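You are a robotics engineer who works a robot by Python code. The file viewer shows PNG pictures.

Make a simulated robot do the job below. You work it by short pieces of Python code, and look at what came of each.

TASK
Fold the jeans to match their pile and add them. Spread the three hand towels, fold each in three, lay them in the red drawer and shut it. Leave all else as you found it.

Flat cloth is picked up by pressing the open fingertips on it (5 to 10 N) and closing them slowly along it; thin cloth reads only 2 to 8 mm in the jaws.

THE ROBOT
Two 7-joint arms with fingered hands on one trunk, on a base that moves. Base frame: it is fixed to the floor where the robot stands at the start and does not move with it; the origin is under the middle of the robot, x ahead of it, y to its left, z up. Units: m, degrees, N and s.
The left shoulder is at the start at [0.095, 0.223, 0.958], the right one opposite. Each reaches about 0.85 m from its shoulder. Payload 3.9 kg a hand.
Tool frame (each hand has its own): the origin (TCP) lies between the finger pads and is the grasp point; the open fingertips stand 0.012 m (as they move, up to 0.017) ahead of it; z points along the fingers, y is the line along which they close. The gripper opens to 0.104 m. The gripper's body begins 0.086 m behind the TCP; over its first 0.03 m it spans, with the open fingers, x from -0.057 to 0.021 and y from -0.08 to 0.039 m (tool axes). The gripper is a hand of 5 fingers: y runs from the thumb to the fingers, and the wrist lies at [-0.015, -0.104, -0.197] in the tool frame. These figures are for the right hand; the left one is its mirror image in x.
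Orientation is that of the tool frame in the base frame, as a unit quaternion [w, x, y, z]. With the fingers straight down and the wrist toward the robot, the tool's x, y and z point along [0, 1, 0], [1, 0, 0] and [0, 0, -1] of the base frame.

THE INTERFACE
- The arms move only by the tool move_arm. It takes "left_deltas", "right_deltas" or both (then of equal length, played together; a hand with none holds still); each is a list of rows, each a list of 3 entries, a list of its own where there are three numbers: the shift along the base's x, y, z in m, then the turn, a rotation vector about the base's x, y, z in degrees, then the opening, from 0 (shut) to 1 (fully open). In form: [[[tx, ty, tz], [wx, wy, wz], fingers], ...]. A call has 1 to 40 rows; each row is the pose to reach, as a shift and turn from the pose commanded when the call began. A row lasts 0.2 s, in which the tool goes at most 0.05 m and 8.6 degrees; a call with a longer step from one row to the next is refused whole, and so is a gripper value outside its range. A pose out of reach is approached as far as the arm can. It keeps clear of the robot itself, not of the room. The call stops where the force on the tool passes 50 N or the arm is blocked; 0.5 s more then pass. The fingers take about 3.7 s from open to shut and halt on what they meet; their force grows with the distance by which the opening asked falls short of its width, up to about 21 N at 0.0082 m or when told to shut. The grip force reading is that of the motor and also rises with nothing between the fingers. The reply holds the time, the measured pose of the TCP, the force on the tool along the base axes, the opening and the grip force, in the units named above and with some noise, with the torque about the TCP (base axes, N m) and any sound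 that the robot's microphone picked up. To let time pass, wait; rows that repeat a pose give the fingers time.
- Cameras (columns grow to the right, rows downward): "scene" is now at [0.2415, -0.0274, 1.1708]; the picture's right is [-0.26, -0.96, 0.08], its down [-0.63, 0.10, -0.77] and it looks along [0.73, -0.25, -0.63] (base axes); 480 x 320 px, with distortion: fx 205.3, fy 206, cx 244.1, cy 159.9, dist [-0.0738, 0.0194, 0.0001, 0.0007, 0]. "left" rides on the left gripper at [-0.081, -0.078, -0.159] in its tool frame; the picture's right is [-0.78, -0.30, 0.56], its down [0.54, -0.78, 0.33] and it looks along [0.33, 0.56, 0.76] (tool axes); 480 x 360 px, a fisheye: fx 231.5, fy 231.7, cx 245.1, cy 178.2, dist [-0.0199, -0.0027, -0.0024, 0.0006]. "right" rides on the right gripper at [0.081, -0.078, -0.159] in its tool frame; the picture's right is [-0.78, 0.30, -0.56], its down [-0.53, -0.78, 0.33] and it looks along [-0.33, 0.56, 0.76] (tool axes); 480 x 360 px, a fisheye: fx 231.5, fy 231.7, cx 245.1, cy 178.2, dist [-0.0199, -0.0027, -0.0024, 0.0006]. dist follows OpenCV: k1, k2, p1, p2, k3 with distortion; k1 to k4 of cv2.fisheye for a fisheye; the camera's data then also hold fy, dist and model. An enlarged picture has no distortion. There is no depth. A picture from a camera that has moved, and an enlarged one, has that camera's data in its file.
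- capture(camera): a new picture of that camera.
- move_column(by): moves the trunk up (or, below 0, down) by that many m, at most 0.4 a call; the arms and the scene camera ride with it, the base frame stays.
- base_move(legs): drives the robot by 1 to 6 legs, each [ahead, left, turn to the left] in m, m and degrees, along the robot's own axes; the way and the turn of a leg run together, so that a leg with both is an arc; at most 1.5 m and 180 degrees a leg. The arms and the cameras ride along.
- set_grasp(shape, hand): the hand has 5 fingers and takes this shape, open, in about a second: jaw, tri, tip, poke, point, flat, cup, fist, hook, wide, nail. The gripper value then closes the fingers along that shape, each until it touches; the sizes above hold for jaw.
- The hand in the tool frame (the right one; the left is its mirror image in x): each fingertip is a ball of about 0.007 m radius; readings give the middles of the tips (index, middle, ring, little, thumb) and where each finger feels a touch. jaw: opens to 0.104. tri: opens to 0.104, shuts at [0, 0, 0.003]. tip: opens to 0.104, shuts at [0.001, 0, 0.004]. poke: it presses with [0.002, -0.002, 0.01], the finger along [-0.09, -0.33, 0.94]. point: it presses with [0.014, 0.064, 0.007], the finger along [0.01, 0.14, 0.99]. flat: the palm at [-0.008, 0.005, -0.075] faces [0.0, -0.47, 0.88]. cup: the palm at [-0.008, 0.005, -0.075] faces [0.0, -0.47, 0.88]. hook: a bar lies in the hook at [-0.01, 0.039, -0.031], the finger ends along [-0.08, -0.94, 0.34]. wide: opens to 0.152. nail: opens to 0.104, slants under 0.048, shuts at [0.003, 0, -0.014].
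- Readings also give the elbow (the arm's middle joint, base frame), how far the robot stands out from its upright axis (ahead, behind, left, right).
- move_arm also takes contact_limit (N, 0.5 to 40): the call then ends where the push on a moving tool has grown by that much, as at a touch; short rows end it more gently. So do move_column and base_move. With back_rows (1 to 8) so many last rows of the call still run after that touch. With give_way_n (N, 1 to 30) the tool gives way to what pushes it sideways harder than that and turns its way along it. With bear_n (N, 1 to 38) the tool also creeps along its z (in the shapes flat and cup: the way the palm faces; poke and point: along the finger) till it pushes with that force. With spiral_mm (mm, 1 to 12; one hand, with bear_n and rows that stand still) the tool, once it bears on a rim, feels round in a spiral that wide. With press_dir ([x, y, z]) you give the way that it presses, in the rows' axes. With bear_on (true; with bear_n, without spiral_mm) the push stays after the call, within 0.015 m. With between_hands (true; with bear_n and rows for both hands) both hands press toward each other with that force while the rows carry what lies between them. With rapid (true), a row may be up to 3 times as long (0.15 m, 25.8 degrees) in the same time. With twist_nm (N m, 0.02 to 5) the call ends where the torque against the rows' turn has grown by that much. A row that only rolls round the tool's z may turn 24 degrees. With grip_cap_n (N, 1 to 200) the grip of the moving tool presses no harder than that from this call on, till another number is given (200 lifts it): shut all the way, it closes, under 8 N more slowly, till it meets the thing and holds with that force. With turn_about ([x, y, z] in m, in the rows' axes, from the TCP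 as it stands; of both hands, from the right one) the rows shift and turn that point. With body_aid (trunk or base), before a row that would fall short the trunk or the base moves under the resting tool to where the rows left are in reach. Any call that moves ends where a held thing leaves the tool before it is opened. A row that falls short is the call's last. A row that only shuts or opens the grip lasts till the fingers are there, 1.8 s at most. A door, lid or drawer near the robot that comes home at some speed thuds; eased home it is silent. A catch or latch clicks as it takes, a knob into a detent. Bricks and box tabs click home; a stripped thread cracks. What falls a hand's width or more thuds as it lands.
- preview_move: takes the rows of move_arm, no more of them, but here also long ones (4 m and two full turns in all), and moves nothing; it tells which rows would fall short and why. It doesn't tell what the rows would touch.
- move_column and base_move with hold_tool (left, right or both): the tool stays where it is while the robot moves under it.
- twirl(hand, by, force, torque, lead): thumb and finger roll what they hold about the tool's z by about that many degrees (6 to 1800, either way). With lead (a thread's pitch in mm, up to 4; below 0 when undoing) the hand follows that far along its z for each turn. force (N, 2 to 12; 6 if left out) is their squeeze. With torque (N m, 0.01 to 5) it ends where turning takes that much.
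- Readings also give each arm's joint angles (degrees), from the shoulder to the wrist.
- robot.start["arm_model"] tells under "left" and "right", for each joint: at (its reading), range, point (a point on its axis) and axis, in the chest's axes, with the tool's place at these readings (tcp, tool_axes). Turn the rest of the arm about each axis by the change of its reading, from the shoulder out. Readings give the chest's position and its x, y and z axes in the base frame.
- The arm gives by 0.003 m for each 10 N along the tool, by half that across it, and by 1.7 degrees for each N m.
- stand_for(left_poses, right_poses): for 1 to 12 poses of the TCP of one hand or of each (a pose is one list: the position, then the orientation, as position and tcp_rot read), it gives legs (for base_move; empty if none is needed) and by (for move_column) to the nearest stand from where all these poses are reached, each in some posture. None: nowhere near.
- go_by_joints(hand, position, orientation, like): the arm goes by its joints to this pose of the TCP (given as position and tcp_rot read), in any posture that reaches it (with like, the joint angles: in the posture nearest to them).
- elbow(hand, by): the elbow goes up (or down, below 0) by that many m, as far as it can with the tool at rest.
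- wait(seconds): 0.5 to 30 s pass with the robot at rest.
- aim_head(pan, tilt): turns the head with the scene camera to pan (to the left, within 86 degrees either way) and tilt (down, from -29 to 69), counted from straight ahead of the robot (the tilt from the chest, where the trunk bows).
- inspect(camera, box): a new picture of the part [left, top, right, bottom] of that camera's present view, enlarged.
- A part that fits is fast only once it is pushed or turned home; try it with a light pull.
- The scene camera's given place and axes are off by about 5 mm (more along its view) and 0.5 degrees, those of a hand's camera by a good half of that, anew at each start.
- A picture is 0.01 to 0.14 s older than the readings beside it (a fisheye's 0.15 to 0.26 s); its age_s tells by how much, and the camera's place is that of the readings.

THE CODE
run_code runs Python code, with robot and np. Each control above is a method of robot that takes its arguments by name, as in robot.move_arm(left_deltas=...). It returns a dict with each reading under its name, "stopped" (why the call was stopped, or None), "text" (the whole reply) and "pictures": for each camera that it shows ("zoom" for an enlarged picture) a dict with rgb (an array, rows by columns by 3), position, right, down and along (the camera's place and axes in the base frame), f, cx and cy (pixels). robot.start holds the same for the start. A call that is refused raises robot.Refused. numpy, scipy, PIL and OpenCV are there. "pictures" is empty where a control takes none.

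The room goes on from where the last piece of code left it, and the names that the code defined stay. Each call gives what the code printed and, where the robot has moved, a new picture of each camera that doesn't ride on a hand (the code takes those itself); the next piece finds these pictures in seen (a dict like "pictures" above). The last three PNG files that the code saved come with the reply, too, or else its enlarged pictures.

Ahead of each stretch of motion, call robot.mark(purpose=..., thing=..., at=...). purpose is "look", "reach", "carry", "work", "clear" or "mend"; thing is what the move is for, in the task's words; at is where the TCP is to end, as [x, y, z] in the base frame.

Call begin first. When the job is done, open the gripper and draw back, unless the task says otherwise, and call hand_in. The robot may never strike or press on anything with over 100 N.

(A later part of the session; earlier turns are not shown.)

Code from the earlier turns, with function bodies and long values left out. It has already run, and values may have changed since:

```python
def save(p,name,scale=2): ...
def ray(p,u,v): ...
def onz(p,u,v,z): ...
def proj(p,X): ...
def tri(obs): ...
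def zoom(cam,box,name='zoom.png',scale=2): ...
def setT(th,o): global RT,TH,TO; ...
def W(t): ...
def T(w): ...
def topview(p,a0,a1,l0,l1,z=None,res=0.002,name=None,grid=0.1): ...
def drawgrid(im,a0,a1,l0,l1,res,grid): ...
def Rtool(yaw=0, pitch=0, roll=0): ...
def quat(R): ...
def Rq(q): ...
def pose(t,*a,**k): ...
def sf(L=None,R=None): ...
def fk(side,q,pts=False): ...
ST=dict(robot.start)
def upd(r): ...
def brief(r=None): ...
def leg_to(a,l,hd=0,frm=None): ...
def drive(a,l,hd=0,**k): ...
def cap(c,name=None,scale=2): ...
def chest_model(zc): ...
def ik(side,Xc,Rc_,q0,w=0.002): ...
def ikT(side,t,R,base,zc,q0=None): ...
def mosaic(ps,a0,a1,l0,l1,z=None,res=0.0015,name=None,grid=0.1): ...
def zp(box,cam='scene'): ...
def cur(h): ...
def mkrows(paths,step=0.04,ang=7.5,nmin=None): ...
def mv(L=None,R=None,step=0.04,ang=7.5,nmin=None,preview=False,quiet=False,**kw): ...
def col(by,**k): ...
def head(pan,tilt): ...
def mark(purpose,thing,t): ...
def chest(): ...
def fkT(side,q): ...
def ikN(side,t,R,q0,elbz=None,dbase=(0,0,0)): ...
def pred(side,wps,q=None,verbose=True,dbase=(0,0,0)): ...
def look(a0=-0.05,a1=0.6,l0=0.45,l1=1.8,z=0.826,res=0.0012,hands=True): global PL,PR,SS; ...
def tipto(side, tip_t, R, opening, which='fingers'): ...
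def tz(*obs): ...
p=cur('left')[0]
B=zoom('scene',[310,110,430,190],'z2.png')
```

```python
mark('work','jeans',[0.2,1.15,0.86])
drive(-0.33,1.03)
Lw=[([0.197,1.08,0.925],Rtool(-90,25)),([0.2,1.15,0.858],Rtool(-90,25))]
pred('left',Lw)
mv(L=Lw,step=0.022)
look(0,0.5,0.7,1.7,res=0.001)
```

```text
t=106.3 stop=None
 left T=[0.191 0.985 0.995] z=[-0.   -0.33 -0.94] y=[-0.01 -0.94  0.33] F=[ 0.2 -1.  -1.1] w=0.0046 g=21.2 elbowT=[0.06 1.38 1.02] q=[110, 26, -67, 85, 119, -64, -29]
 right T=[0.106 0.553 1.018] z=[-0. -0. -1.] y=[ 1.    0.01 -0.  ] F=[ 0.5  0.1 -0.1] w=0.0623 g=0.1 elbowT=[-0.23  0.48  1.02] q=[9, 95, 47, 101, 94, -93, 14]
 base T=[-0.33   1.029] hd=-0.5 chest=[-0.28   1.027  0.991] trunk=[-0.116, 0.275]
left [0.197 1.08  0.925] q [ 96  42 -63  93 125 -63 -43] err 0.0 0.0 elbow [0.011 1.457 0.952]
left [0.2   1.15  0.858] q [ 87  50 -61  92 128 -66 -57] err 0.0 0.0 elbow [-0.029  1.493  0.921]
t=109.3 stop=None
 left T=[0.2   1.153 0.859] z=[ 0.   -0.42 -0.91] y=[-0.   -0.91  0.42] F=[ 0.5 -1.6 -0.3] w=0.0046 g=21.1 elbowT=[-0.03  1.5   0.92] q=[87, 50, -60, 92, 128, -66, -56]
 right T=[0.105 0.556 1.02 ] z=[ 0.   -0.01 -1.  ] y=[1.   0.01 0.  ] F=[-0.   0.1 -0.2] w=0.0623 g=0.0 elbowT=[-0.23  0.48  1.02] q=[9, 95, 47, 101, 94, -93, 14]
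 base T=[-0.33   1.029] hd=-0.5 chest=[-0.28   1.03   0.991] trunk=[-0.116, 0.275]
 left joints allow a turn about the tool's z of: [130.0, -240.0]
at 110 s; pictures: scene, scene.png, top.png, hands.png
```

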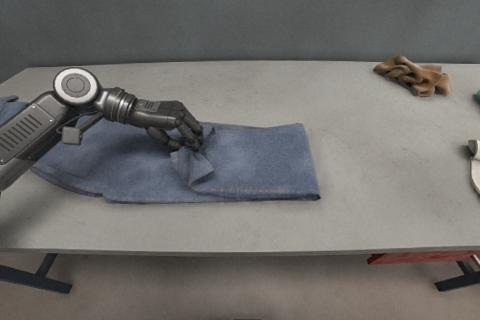

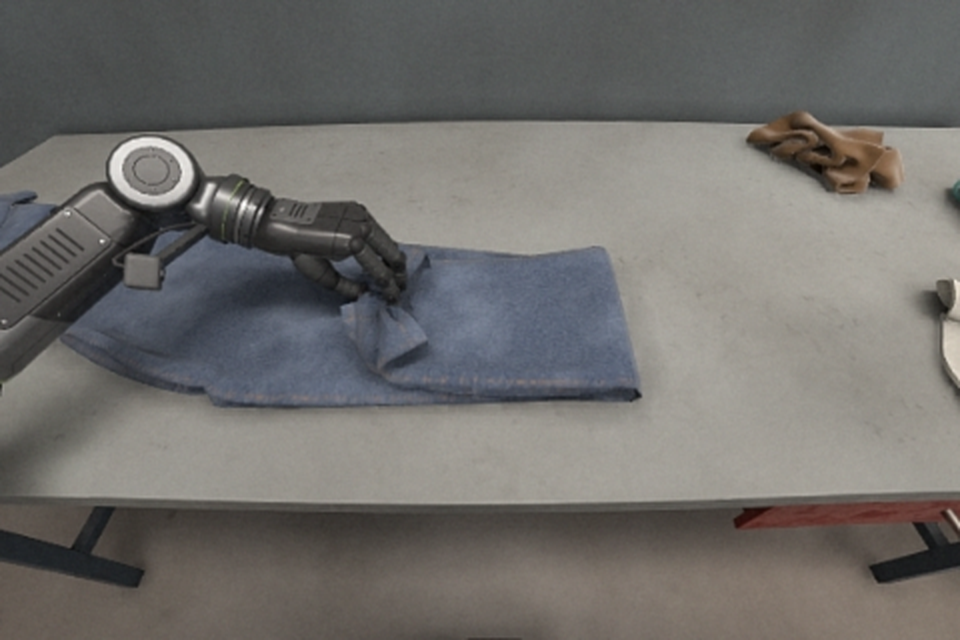

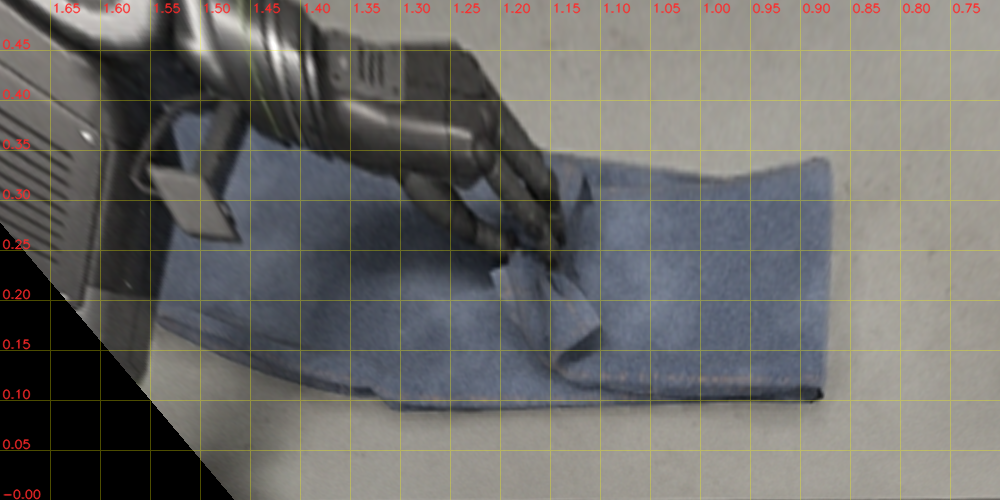

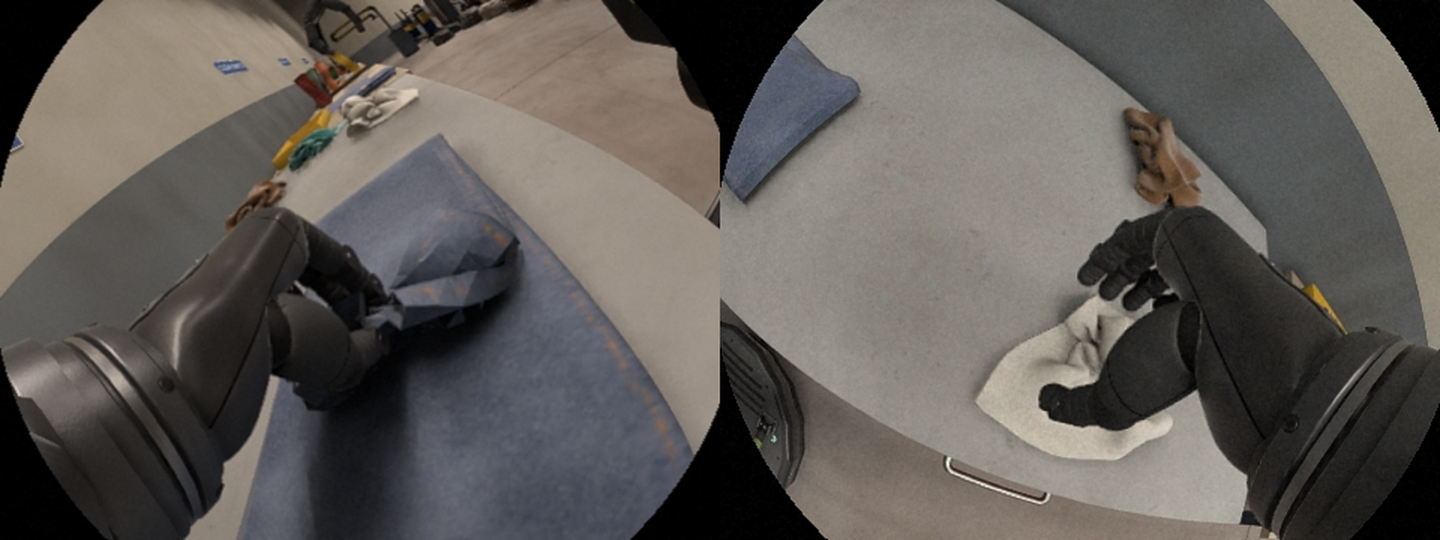

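```python
Rk=Rtool(-90,-12)
Lw=[(None,None,0.25),([0.195,1.145,0.875],Rtool(-90,0),0.7),(tipto('left',[0.185,1.085,0.848],Rk,0.7),Rk,0.7),(tipto('left',[0.185,1.09,0.837],Rk,0.7),Rk),(tipto('left',[0.185,1.215,0.836],Rk,0.7),Rk),(tipto('left',[0.185,1.25,0.93],Rk,0.7),Rk)]
pred('left',Lw)
mark('work','jeans',Lw[-2][0])
mv(L=Lw,nmin=[3,8,2,1,8,3],step=0.035)
look(0,0.5,0.7,1.7,res=0.001)
```

```text
left [0.198 1.154 0.86 ] q [ 87  51 -61  93 128 -66 -56] err 0.0 0.0 elbow [-0.031  1.496  0.92 ]
left [0.195 1.145 0.875] q [104  42 -71  93 112 -79 -38] err 0.0 0.0 elbow [0.012 1.46  0.979]
left [0.182 1.127 0.868] q [109  36 -76  95 106 -84 -29] err 0.0 0.0 elbow [0.033 1.429 1.001]
left [0.182 1.132 0.857] q [108  37 -77  95 106 -83 -30] err 0.0 0.0 elbow [0.03  1.434 0.996]
left [0.182 1.257 0.856] q [106  52 -74  95 110 -88 -45] err 0.0 0.0 elbow [-0.029  1.502  0.988]
left [0.182 1.292 0.95 ] q [ 115   51  -71   86  115 -101  -46] err 0.0 0.0 elbow [-0.029  1.499  1.025]
t=117.1 stop=None
 left T=[0.182 1.291 0.949] z=[ 0.    0.2  -0.98] y=[ 0.   -0.98 -0.2 ] F=[ 0.1  0.1 -0.1] w=0.0737 g=0.1 elbowT=[-0.03  1.5   1.02] q=[114, 51, -69, 86, 115, -100, -45]
 right T=[0.106 0.556 1.02 ] z=[ 0.   -0.01 -1.  ] y=[1.   0.01 0.  ] F=[ 0.1  0.2 -0.2] w=0.0623 g=0.0 elbowT=[-0.23  0.48  1.02] q=[9, 95, 47, 101, 94, -93, 14]
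 base T=[-0.33   1.029] hd=-0.5 chest=[-0.28   1.03   0.991] trunk=[-0.116, 0.275]
 left joints allow a turn about the tool's z of: [80.0, -230.0]
at 117 s; pictures: scene, scene.png, top.png, hands.png
```

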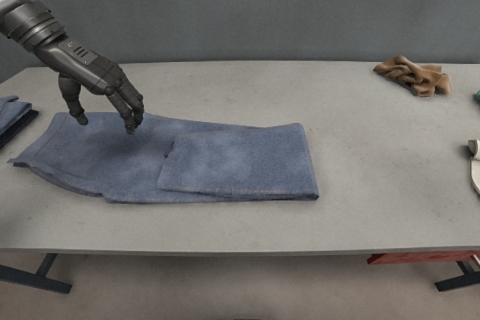

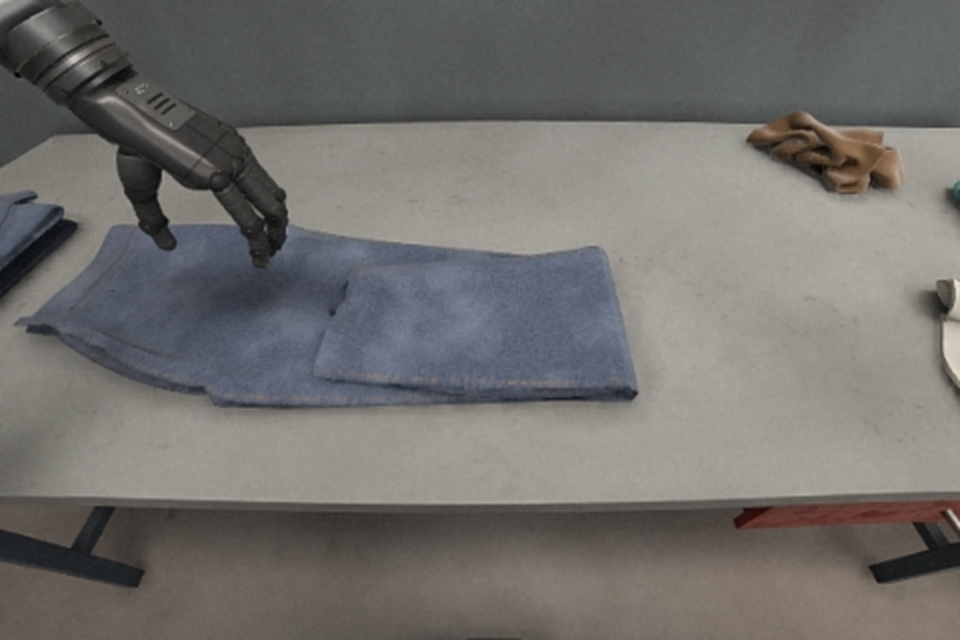

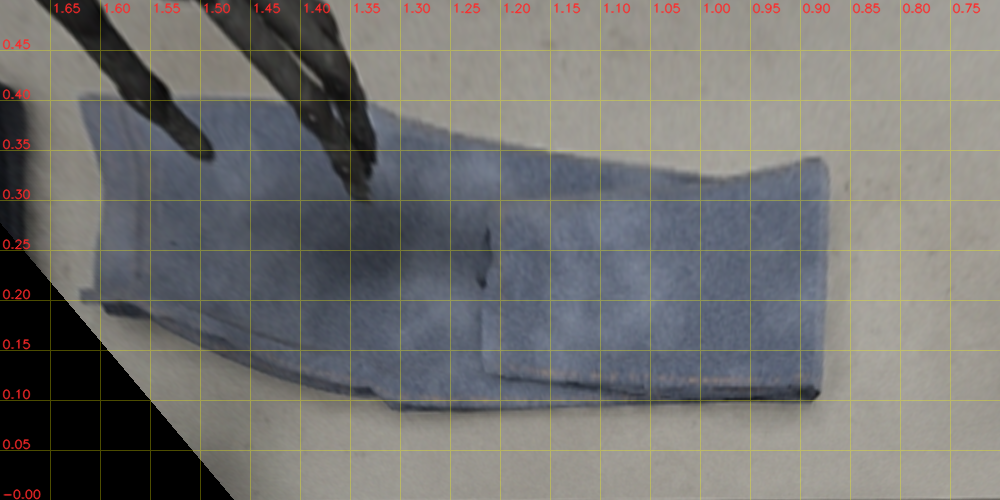

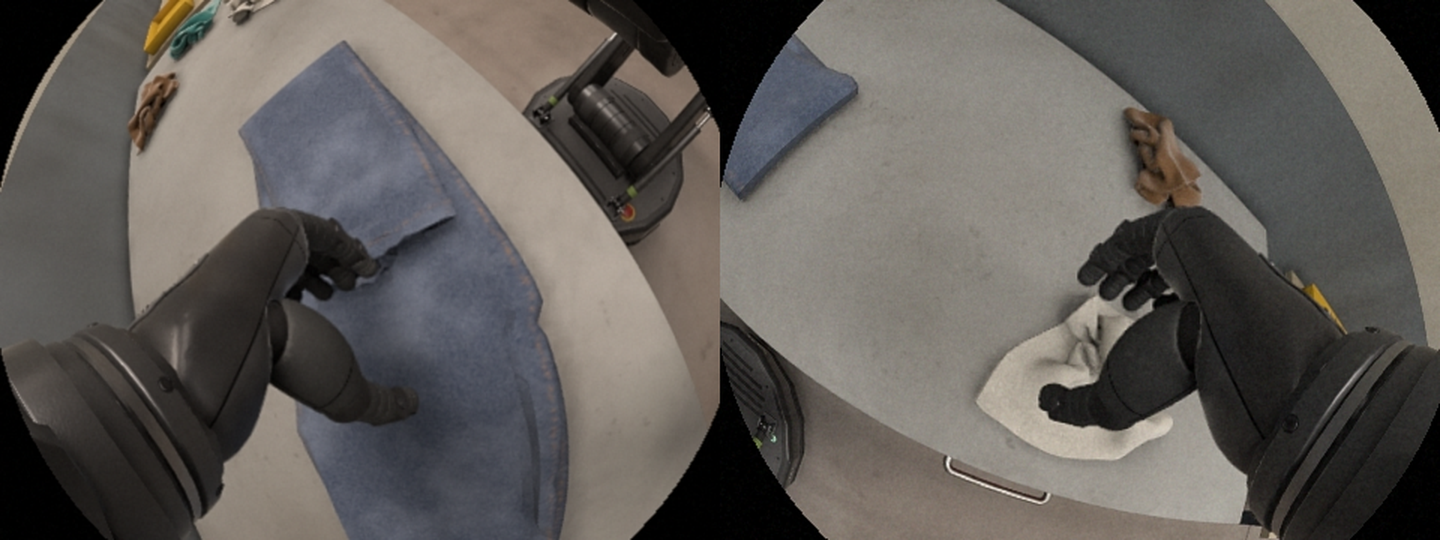

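```python
mark('reach','jeans',[0.295,1.54,0.92])
drive(-0.24,1.35)
Lw=[([0.24,1.78,1.01],Rtool(-40,0),0.6),([0.2,1.85,1.03],Rtool(0,0),0.6)]
Rw=[([0.28,1.2,0.98],Rtool(45,0),0.7),([0.295,1.535,0.92],Rtool(90,-4),0.7)]
pred('left',Lw);pred('right',Rw); mv(L=Lw,R=Rw,preview=True)
```

```text
t=119.7 stop=None
 left T=[0.267 1.607 0.949] z=[-0.    0.2  -0.98] y=[ 0.01 -0.98 -0.2 ] F=[-0.2  0.1 -0.1] w=0.0737 g=0.0 elbowT=[0.05 1.81 1.02] q=[114, 51, -69, 86, 115, -100, -45]
 right T=[0.197 0.871 1.02 ] z=[-0.   -0.01 -1.  ] y=[ 1.    0.02 -0.  ] F=[ 0.1  0.3 -0.1] w=0.0623 g=0.1 elbowT=[-0.13  0.8   1.02] q=[9, 95, 47, 101, 94, -93, 14]
 base T=[-0.245  1.342] hd=0.7 chest=[-0.193  1.343  0.991] trunk=[-0.115, 0.276]
left [0.24 1.78 1.01] q [121  75 -66  84 108 -96 -23] err 0.0 0.0 elbow [-0.064  1.879  1.016]
left [0.2  1.85 1.03] q [ 126   83  -64   93   89 -100    9] err 0.0 0.0 elbow [-0.112  1.891  1.008]
right [0.28 1.2  0.98] q [-23 134  59 104 121 -54   5] err 0.0 0.0 elbow [0.006 0.899 1.161]
right [0.295 1.535 0.92 ] q [-64 145  90 108 106 -32 -15] err 0.1332 29.2 elbow [0.122 0.952 1.032]
18 rows: right hand would fall short: row 13, 14, 15, 16, 17, 18 (row 13: joint 2 at its end (1 is at the shoulder); short by 0.035 m and 5.0 degrees; another posture of the arm reaches the last pose; with body_aid the robot looks for a place from which the rows are in reach)
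left fingertips at the last pose, as now bent (base frame): [[1.122, 1.154, 1.026], [1.127, 1.171, 1.026], [1.131, 1.187, 1.03], [1.136, 1.202, 1.043], [1.039, 1.179, 1.027]]
right fingertips at the last pose, as now bent (base frame): [[1.108, 0.881, 0.914], [1.124, 0.876, 0.914], [1.141, 0.873, 0.918], [1.156, 0.873, 0.929], [1.097, 0.803, 0.92]]
at 120 s; pictures: scene
```

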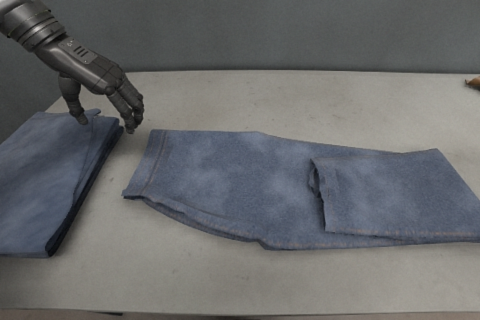

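```python
def jpath(side,q,n=7):
    q0=np.array(ST[side+'_joint angles'])
    for f in np.linspace(0,1,n):
        X,R,P=fkT(side,q0*(1-f)+q*f); print('   tcp',np.round(X,2),'elb',np.round(P[3],2),'wr',np.round(P[5],2))
def gbj(side,t,R,q):
    r=upd(robot.go_by_joints(hand=side,position=[float(x) for x in W(t)],orientation=quat(R),like=[float(x) for x in q])); brief(r); return r
tg=[0.28,1.1,1.0]; Rg=Rtool(35,0)
q,e,er,el=ikN('right',tg,Rg,np.array([105,55,-55,95,90,-90,5.]),1.0); print(q,e,er,el); jpath('right',q)
```

```text
[107.2868  55.6606 -50.233  101.9165  91.8433 -93.9781  12.5351] 0.0 0.0 [0.045 0.861 1.   ]
   tcp [0.19 0.87 1.02] elb [-0.13  0.8   1.02] wr [0.09 0.86 1.22]
   tcp [0.19 0.87 0.99] elb [-0.14  0.79  0.99] wr [0.09 0.83 1.19]
   tcp [0.21 0.89 0.97] elb [-0.12  0.8   0.95] wr [0.11 0.83 1.16]
   tcp [0.23 0.93 0.96] elb [-0.08  0.8   0.93] wr [0.14 0.85 1.14]
   tcp [0.26 0.98 0.96] elb [-0.04  0.82  0.93] wr [0.17 0.89 1.14]
   tcp [0.27 1.04 0.98] elb [0.01 0.84 0.96] wr [0.19 0.95 1.17]
   tcp [0.28 1.1  1.  ] elb [0.04 0.86 1.  ] wr [0.2  1.03 1.2 ]
at 120 s; pictures: none, as the robot has not moved
```

```python
gbj('right',tg,Rg,q)
Lw=[([0.2,1.85,1.03],Rtool(0,0),0.6)]
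Rw=[([0.295,1.53,0.92],Rtool(90,-4),0.7)]
pred('right',Rw); r=mv(L=Lw,R=Rw,preview=True)
if 'every row' in r['text']:
    mv(L=Lw,R=Rw,step=0.045)
    look(0,0.5,0.8,1.8,res=0.001)
```

```text
t=123.5 stop=None
 left T=[0.267 1.607 0.95 ] z=[-0.    0.2  -0.98] y=[ 0.01 -0.98 -0.2 ] F=[-0.   0.2  0.1] w=0.0737 g=0.0 elbowT=[0.05 1.81 1.02] q=[115, 51, -69, 87, 115, -101, -45]
 right T=[0.28  1.101 0.999] z=[-0. -0. -1.] y=[ 0.82  0.57 -0.01] F=[ 0.2  0.1 -0.1] w=0.0623 g=0.2 elbowT=[-0.05  0.86  1.16] q=[-11, 125, 46, 102, 122, -59, 1]
 base T=[-0.245  1.342] hd=0.7 chest=[-0.192  1.343  0.99 ] trunk=[-0.115, 0.276]
right [0.295 1.53  0.92 ] q [-64 145  90 108 107 -33 -16] err 0.1293 28.7 elbow [0.122 0.952 1.033]
12 rows: right hand would fall short: row 6, 7, 8, 9, 10, 11, 12 (row 6: joint 2 at its end (1 is at the shoulder); short by 0.005 m and 1.0 degrees; another posture of the arm reaches the last pose; with body_aid the robot looks for a place from which the rows are in reach)
left fingertips at the last pose, as now bent (base frame): [[1.122, 1.154, 1.026], [1.127, 1.17, 1.026], [1.132, 1.187, 1.03], [1.136, 1.201, 1.043], [1.039, 1.179, 1.027]]
right fingertips at the last pose, as now bent (base frame): [[1.107, 0.875, 0.914], [1.123, 0.87, 0.914], [1.14, 0.867, 0.918], [1.156, 0.867, 0.93], [1.096, 0.797, 0.92]]
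at 124 s; pictures: scene
```

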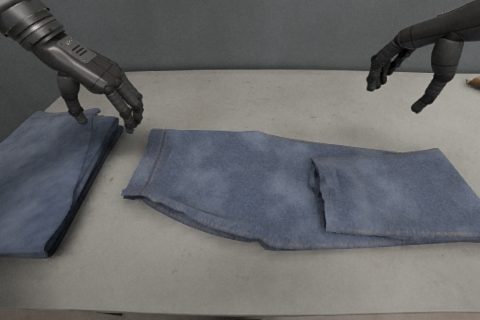

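```python
Zw=zp([105,115,255,215])
mosaic([cap('scene'),Zw],0,0.5,0.8,1.8,z=0.826,res=0.001,grid=0.05,name='top.png'); save(Zw,'z1.png')
Rg=Rtool(-90,7)
Lw=[([0.29,1.57,0.9],Rg,0.7),([0.29,1.567,0.84],Rg,0.7),([0.28,1.36,1.01],Rtool(-90,-8))]
q=pred('left',Lw)
pred('left',[([0.275,1.14,1.01],Rtool(-90,-10)),([0.27,0.95,0.865],Rtool(-90,-15)),([0.27,0.85,0.87],Rtool(-90,15))],q=q,dbase=(-0.0,-0.22,0))
pred('right',[([0.2,0.87,1.02],Rtool(0,0))]);
```

```text
left [0.29 1.57 0.9 ] q [102  53 -66  85 123 -86 -54] err 0.0 0.0 elbow [0.05  1.821 0.976]
left [0.29  1.567 0.84 ] q [ 96  55 -68  88 121 -80 -58] err 0.0 0.0 elbow [0.042 1.827 0.953]
left [0.28 1.36 1.01] q [124  19 -73  73 115 -91 -27] err 0.0 0.0 elbow [0.141 1.658 1.083]
left [0.275 1.14  1.01 ] q [124  18 -74  74 115 -92 -26] err 0.0 0.0 elbow [0.14  1.434 1.087]
left [0.27  0.95  0.865] q [115 -11 -85  57 104 -78 -22] err 0.0 0.0 elbow [0.156 1.27  1.036]
left [0.27 0.85 0.87] q [104 -10 -77  61 103 -53 -26] err 0.0 0.0 elbow [0.162 1.273 0.978]
right [0.2  0.87 1.02] q [ 16  97  39 100  95 -92  15] err 0.0 0.0 elbow [-0.136  0.798  1.031]
at 124 s; pictures: top.png, z1.png
```

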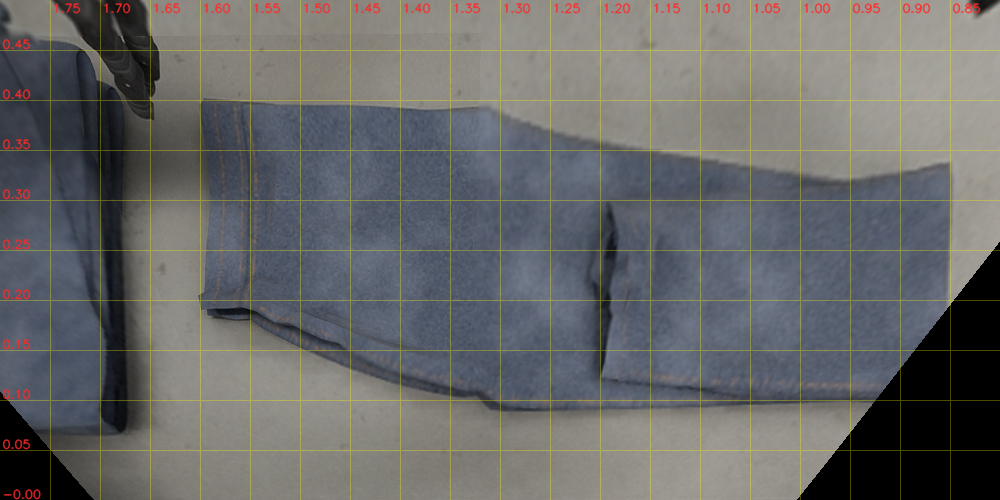

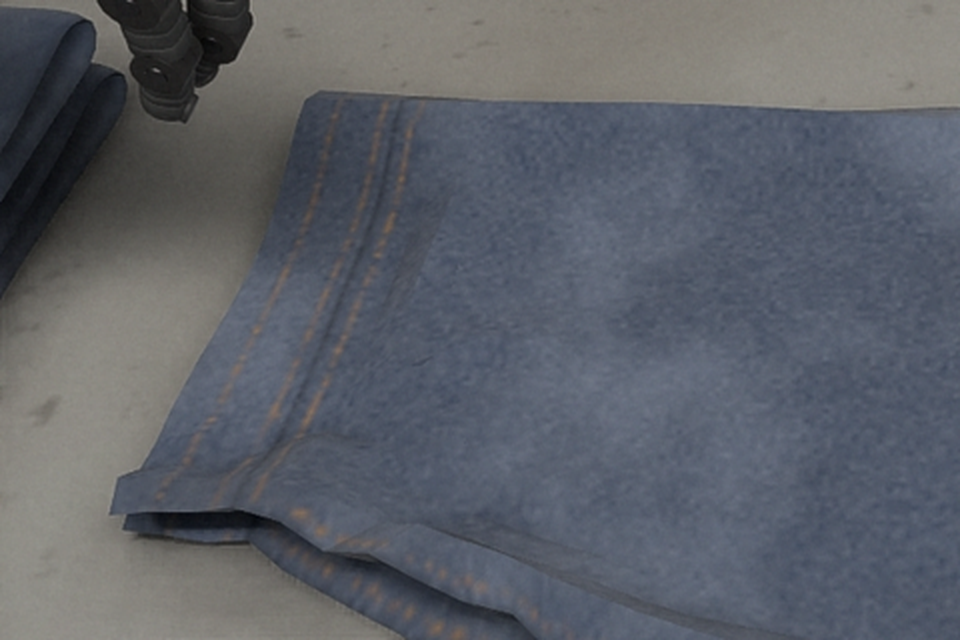

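```python
mark('reach','jeans',[0.28,1.566,0.834])
Rg=Rtool(-90,6)
mv(L=[([0.28,1.567,0.875],Rg,0.7),([0.28,1.566,0.838],Rg,0.7)],R=[([0.2,0.88,1.02],Rtool(0,0)),([0.19,0.87,1.02],)],step=[0.04,0.016],quiet=True)
mv(L=[(None,)],nmin=[4],bear_n=7,press_dir=[0,0,-1])
print(ST['left_torque'])
p=cur('left')[0]
mark('work','jeans',p+[0,-0.025,0])
mv(L=[(p+[0,-0.025,0],Rtool(-90,10),0.1),(None,None,0.0)],nmin=[14,2],bear_n=8,press_dir=[0,0,-1])
B=zoom('scene',[90,100,240,200],'z2.png'); A=zoom('left',[180,150,330,263],'z1.png')
```

```text
t=127.0 stop=None
 left T=[0.279 1.565 0.836] z=[ 0.   -0.09 -1.  ] y=[ 0.   -1.    0.09] F=[ 0.3 -0.3  7. ] w=0.0733 g=0.1 elbowT=[0.03 1.83 0.95] q=[95, 56, -67, 91, 119, -79, -56]
 right T=[0.19  0.868 1.019] z=[ 0.  0. -1.] y=[1. 0. 0.] F=[ 0.1  0.4 -0.3] w=0.0623 g=0.1 elbowT=[-0.14  0.79  1.02] q=[23, 95, 33, 101, 95, -93, 14]
 base T=[-0.245  1.342] hd=0.7 chest=[-0.194  1.342  0.99 ] trunk=[-0.115, 0.277]
 left_touch: [-, -, -, -, [-0.0033, -0.0495, 0.0108]] | left joints allow a turn about the tool's z of: [120.0, -210.0]
[0.27, -0.03, 0.0]
t=130.8 stop=None
 left T=[0.28  1.54  0.834] z=[ 0.   -0.19 -0.98] y=[ 0.   -0.98  0.19] F=[0.9 0.9 9.1] w=0.0161 g=21.2 elbowT=[0.04 1.83 0.94] q=[92, 55, -66, 91, 122, -75, -56]
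 right T=[0.19  0.868 1.02 ] z=[ 0.  0. -1.] y=[1. 0. 0.] F=[ 0.1  0.1 -0.2] w=0.0623 g=0.1 elbowT=[-0.14  0.79  1.02] q=[23, 95, 34, 101, 95, -93, 14]
 base T=[-0.245  1.342] hd=0.7 chest=[-0.194  1.342  0.99 ] trunk=[-0.115, 0.277]
 left joints allow a turn about the tool's z of: [120.0, -210.0]
at 131 s; pictures: scene, z2.png, z1.png
```

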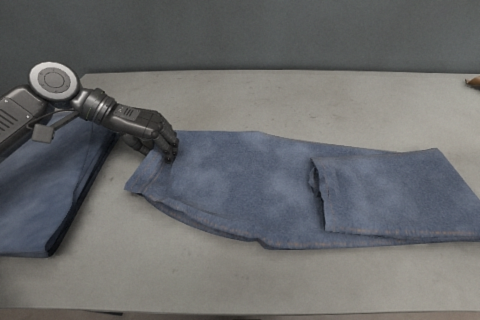

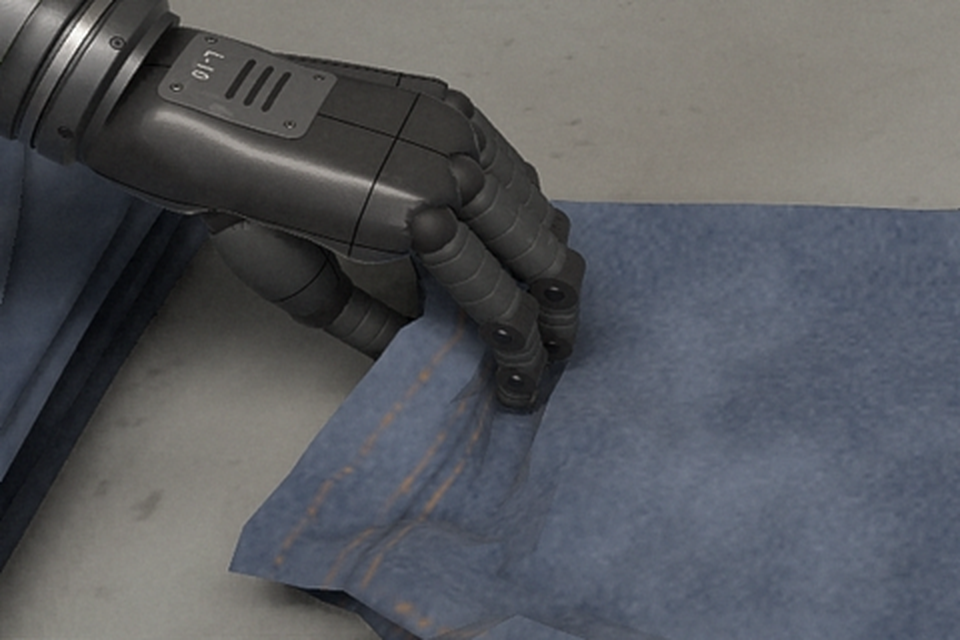

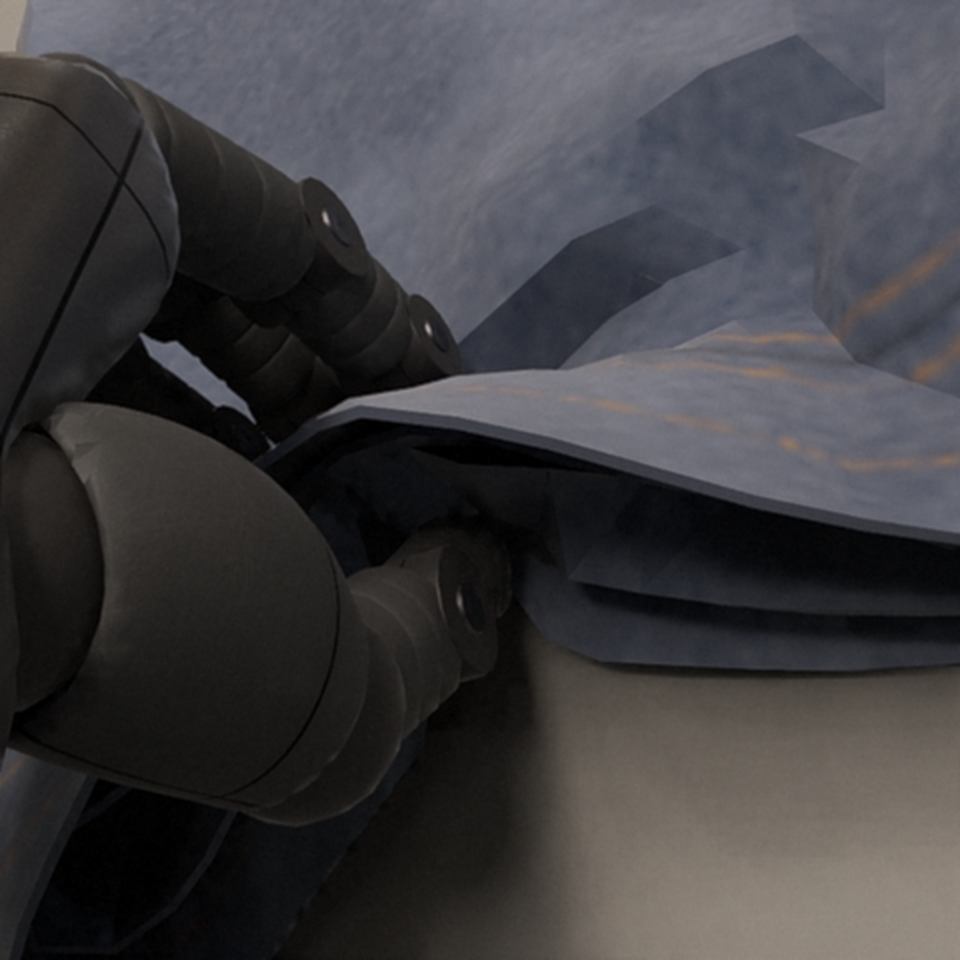

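```python
mark('work','jeans',[0.28,1.35,1.01])
mv(L=[([0.28,1.52,0.87],Rtool(-90,5)),([0.28,1.35,1.01],Rtool(-90,-8))],step=[0.018,0.03])
cap('scene','scene.png'); A=cap('left','left.png')
```

```text
t=133.5 stop=None
 left T=[0.28  1.35  1.005] z=[-0.    0.14 -0.99] y=[-0.01 -0.99 -0.14] F=[-0.5  0.6 -1.7] w=0.0116 g=21.1 elbowT=[0.14 1.65 1.08] q=[122, 17, -71, 73, 113, -91, -26]
 right T=[0.19  0.869 1.02 ] z=[ 0.  0. -1.] y=[1. 0. 0.] F=[ 0.2  0.5 -0.2] w=0.0623 g=0.2 elbowT=[-0.14  0.79  1.02] q=[23, 95, 34, 102, 95, -93, 15]
 base T=[-0.245  1.342] hd=0.7 chest=[-0.193  1.341  0.991] trunk=[-0.115, 0.277]
 left joints allow a turn about the tool's z of: [50.0, -170.0]
at 135 s; pictures: scene, scene.png, left.png
```

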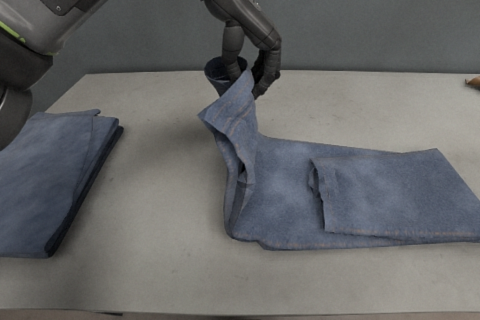

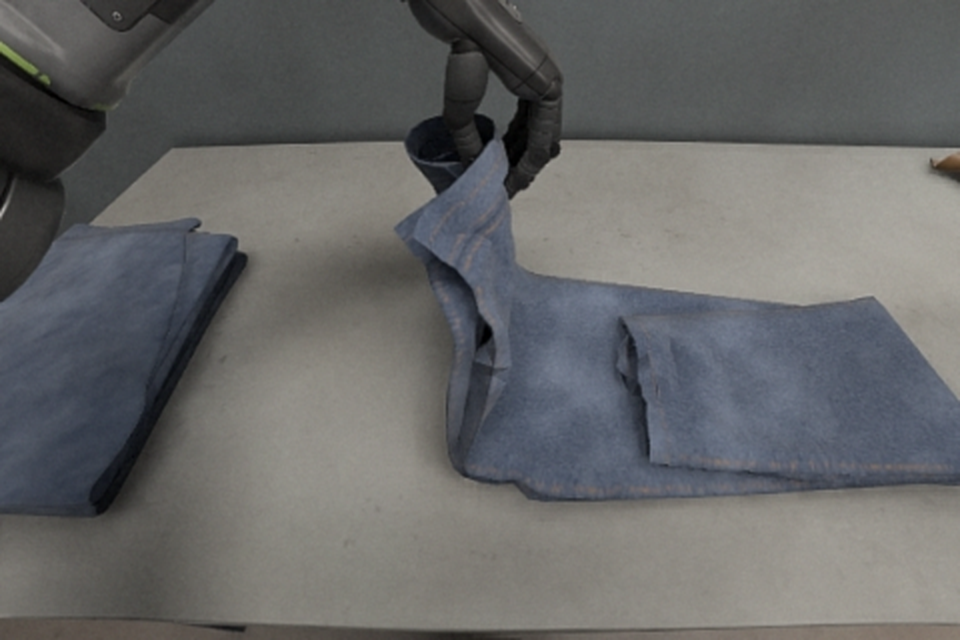

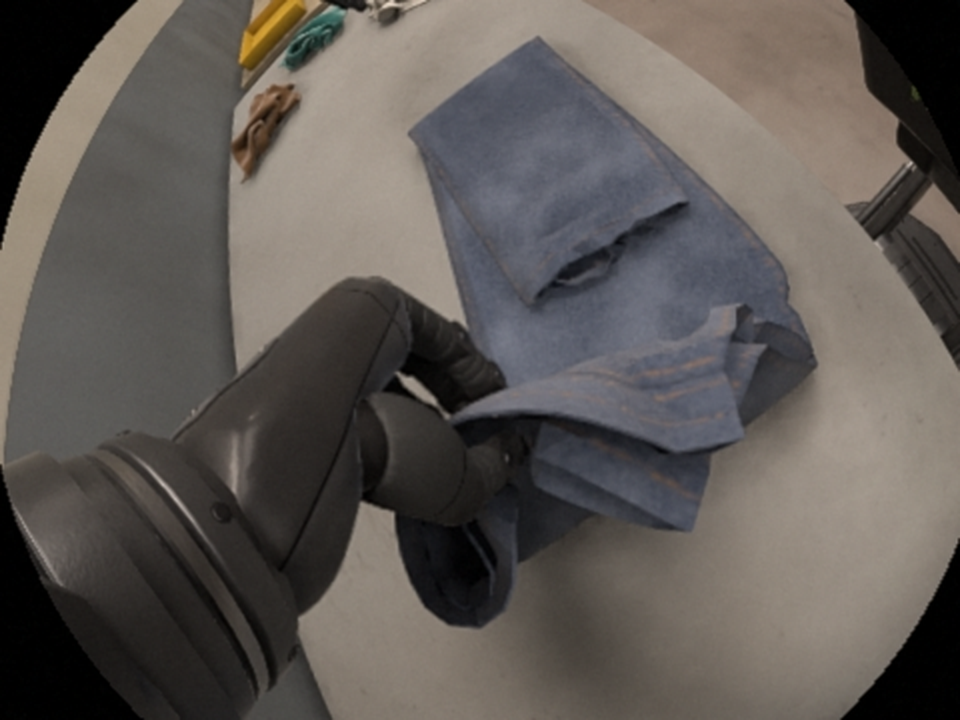

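```python
mark('work','jeans',[0.262,0.935,0.87])
drive(-0.25,1.13)
Lw=[([0.27,1.03,0.95],Rtool(-90,-15)),([0.262,0.935,0.872],Rtool(-90,-20))]
pred('left',Lw); mv(L=Lw,preview=True)
mv(L=Lw,step=0.024)
look(0,0.5,0.7,1.5,res=0.001,z=0.835)
```

```text
t=137.4 stop=None
 left T=[0.274 1.134 1.005] z=[ 0.    0.14 -0.99] y=[-0.02 -0.99 -0.14] F=[-0.4  0.2 -1.8] w=0.0116 g=21.4 elbowT=[0.14 1.44 1.08] q=[122, 17, -71, 73, 113, -90, -26]
 right T=[0.18  0.654 1.019] z=[ 0.  0. -1.] y=[ 1.   -0.01  0.  ] F=[ 0.3  0.2 -0.1] w=0.0623 g=0.0 elbowT=[-0.15  0.59  1.02] q=[23, 95, 34, 101, 95, -93, 14]
 base T=[-0.247  1.133] hd=0.0 chest=[-0.198  1.131  0.991] trunk=[-0.116, 0.276]
left [0.27 1.03 0.95] q [121   0 -78  64 108 -87 -22] err 0.0 0.0 elbow [0.152 1.336 1.075]
left [0.262 0.935 0.872] q [117 -19 -84  45 104 -83 -24] err 0.0 0.0 elbow [0.135 1.229 1.044]
7 rows: every row is in reach
left fingertips at the last pose, as now bent (base frame): [[0.936, 0.254, 0.864], [0.951, 0.25, 0.865], [0.968, 0.25, 0.869], [0.982, 0.241, 0.88], [0.944, 0.269, 0.874]]
t=141.0 stop=None
 left T=[0.263 0.936 0.872] z=[ 0.    0.34 -0.94] y=[ 0.   -0.94 -0.34] F=[-0.3  1.1 -0.5] w=0.0076 g=20.7 elbowT=[0.13 1.24 1.05] q=[118, -18, -86, 46, 105, -82, -23]
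 right T=[0.18  0.655 1.02 ] z=[ 0.  0. -1.] y=[ 1.   -0.01  0.  ] F=[ 0.1  0.  -0.2] w=0.0623 g=0.1 elbowT=[-0.15  0.59  1.02] q=[23, 95, 33, 102, 95, -93, 15]
 base T=[-0.247  1.133] hd=0.0 chest=[-0.199  1.131  0.991] trunk=[-0.116, 0.276]
 left joints allow a turn about the tool's z of: [0.0, -50.0]
at 141 s; pictures: scene, scene.png, top.png, hands.png
```

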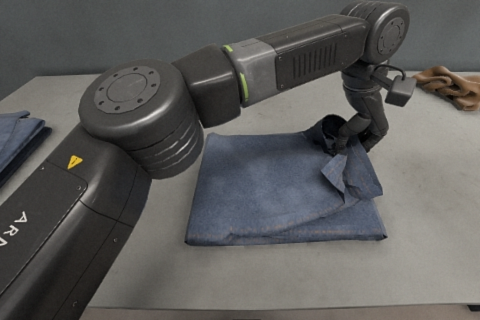

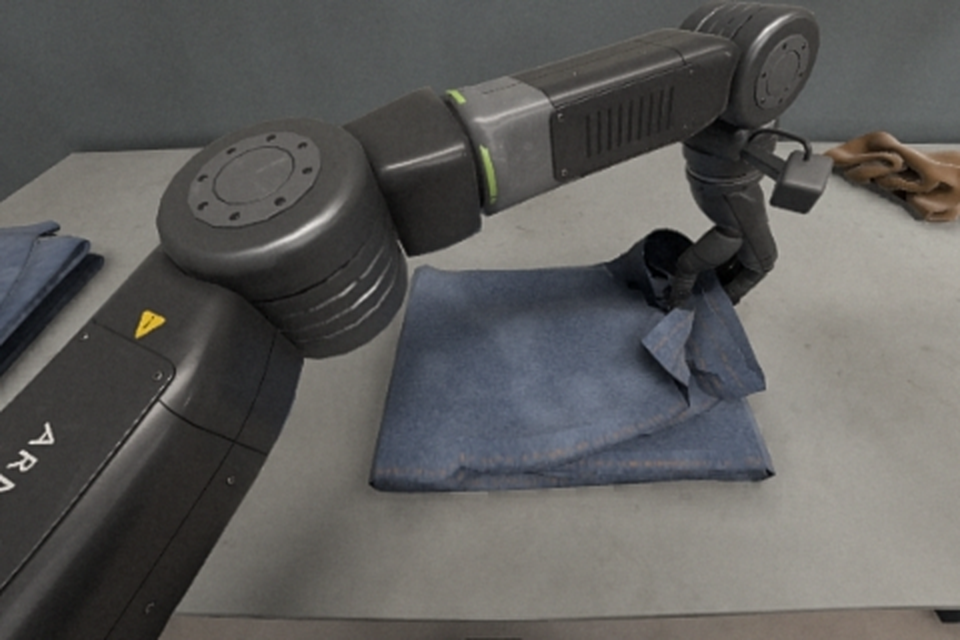

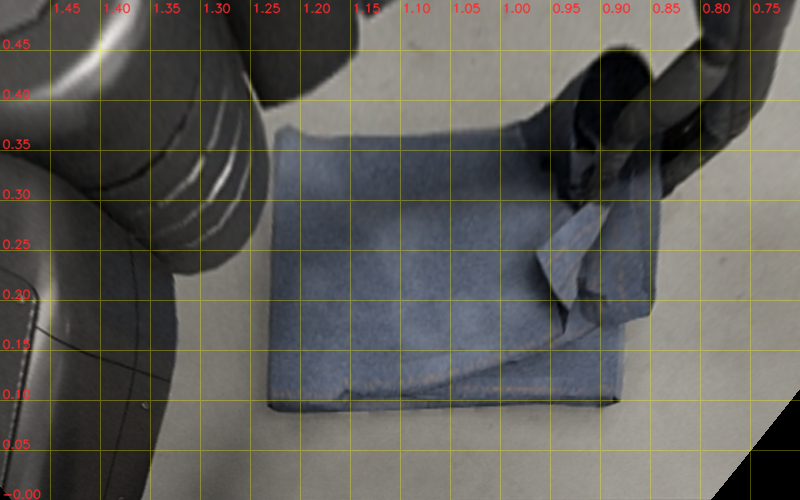

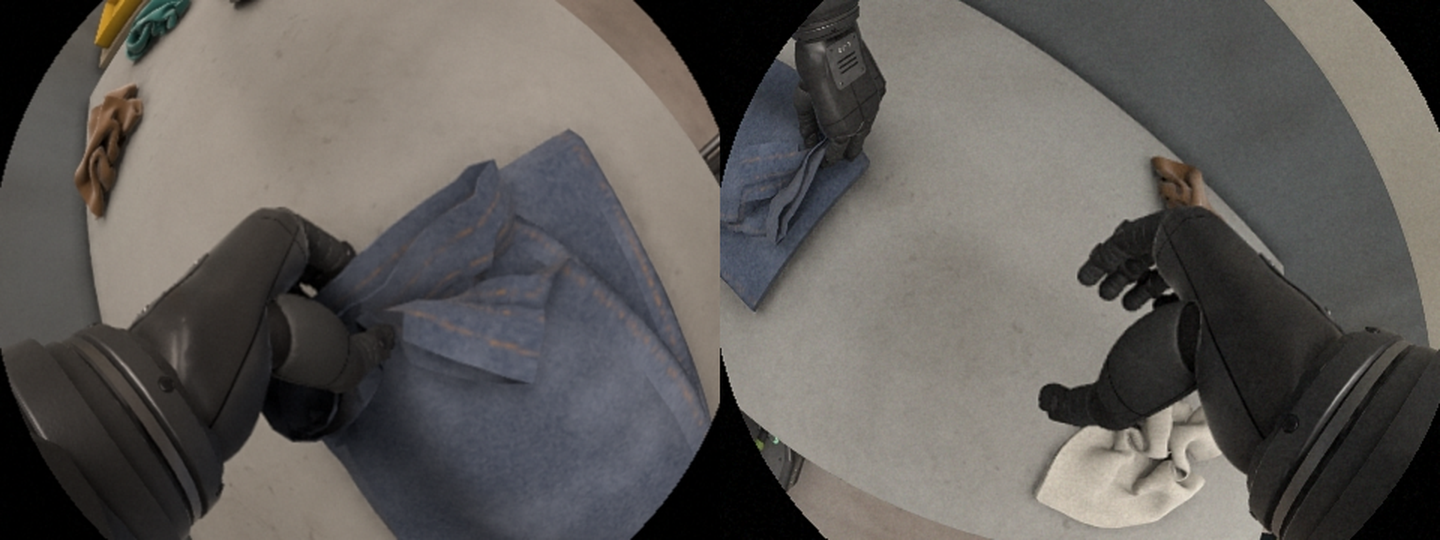

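```python
Rk=Rtool(-90,16)
Lw=[(None,None,0.25),([0.255,0.945,0.885],Rtool(-90,0),0.7),(tipto('left',[0.235,0.995,0.862],Rk,0.7,'thumb'),Rk,0.7),(tipto('left',[0.235,0.99,0.848],Rk,0.7,'thumb'),Rk),(tipto('left',[0.245,0.87,0.848],Rk,0.7,'thumb'),Rk),(tipto('left',[0.25,0.87,0.92],Rk,0.7,'thumb'),Rk),([0.26,1.05,0.96],Rtool(-90,10))]
pred('left',Lw)
mark('work','jeans',Lw[-3][0])
mv(L=Lw,nmin=[3,8,2,1,8,2,3],step=0.04)
look(0,0.5,0.7,1.5,res=0.001,z=0.84)
```

```text
left [0.261 0.937 0.874] q [118 -18 -86  47 106 -82 -24] err 0.0 0.0 elbow [0.135 1.234 1.05 ]
left [0.255 0.945 0.885] q [112  -1 -80  70 105 -66 -19] err 0.0 0.0 elbow [0.162 1.326 1.023]
left [0.235 0.953 0.884] q [104  10 -77  87 101 -51 -16] err 0.0 0.0 elbow [0.164 1.391 0.978]
left [0.235 0.948 0.87 ] q [103   9 -78  87 100 -50 -17] err 0.0 0.0 elbow [0.164 1.387 0.971]
left [0.245 0.828 0.87 ] q [104 -13 -78  60 101 -50 -22] err 0.0 0.0 elbow [0.153 1.262 0.98 ]
left [0.25  0.828 0.942] q [112 -15 -73  54 105 -56 -23] err 0.0 0.0 elbow [0.146 1.249 1.021]
left [0.26 1.05 0.96] q [111  18 -69  85 111 -68 -22] err 0.0 0.0 elbow [0.153 1.439 1.019]
t=149.2 stop=None
 left T=[0.26  1.051 0.96 ] z=[ 0.   -0.18 -0.98] y=[-0.01 -0.98  0.18] F=[0. 0. 0.] w=0.0735 g=0.1 elbowT=[0.14 1.45 1.06] q=[119, 20, -81, 85, 121, -60, -26]
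 right T=[0.18  0.655 1.019] z=[ 0.  0. -1.] y=[ 1.   -0.01  0.  ] F=[-0.   0.2 -0.1] w=0.0623 g=0.0 elbowT=[-0.15  0.59  1.02] q=[23, 95, 33, 102, 95, -93, 14]
 base T=[-0.247  1.133] hd=0.0 chest=[-0.199  1.131  0.992] trunk=[-0.116, 0.276]
 left joints allow a turn about the tool's z of: [80.0, -160.0]
at 149 s; pictures: scene, scene.png, top.png, hands.png
```

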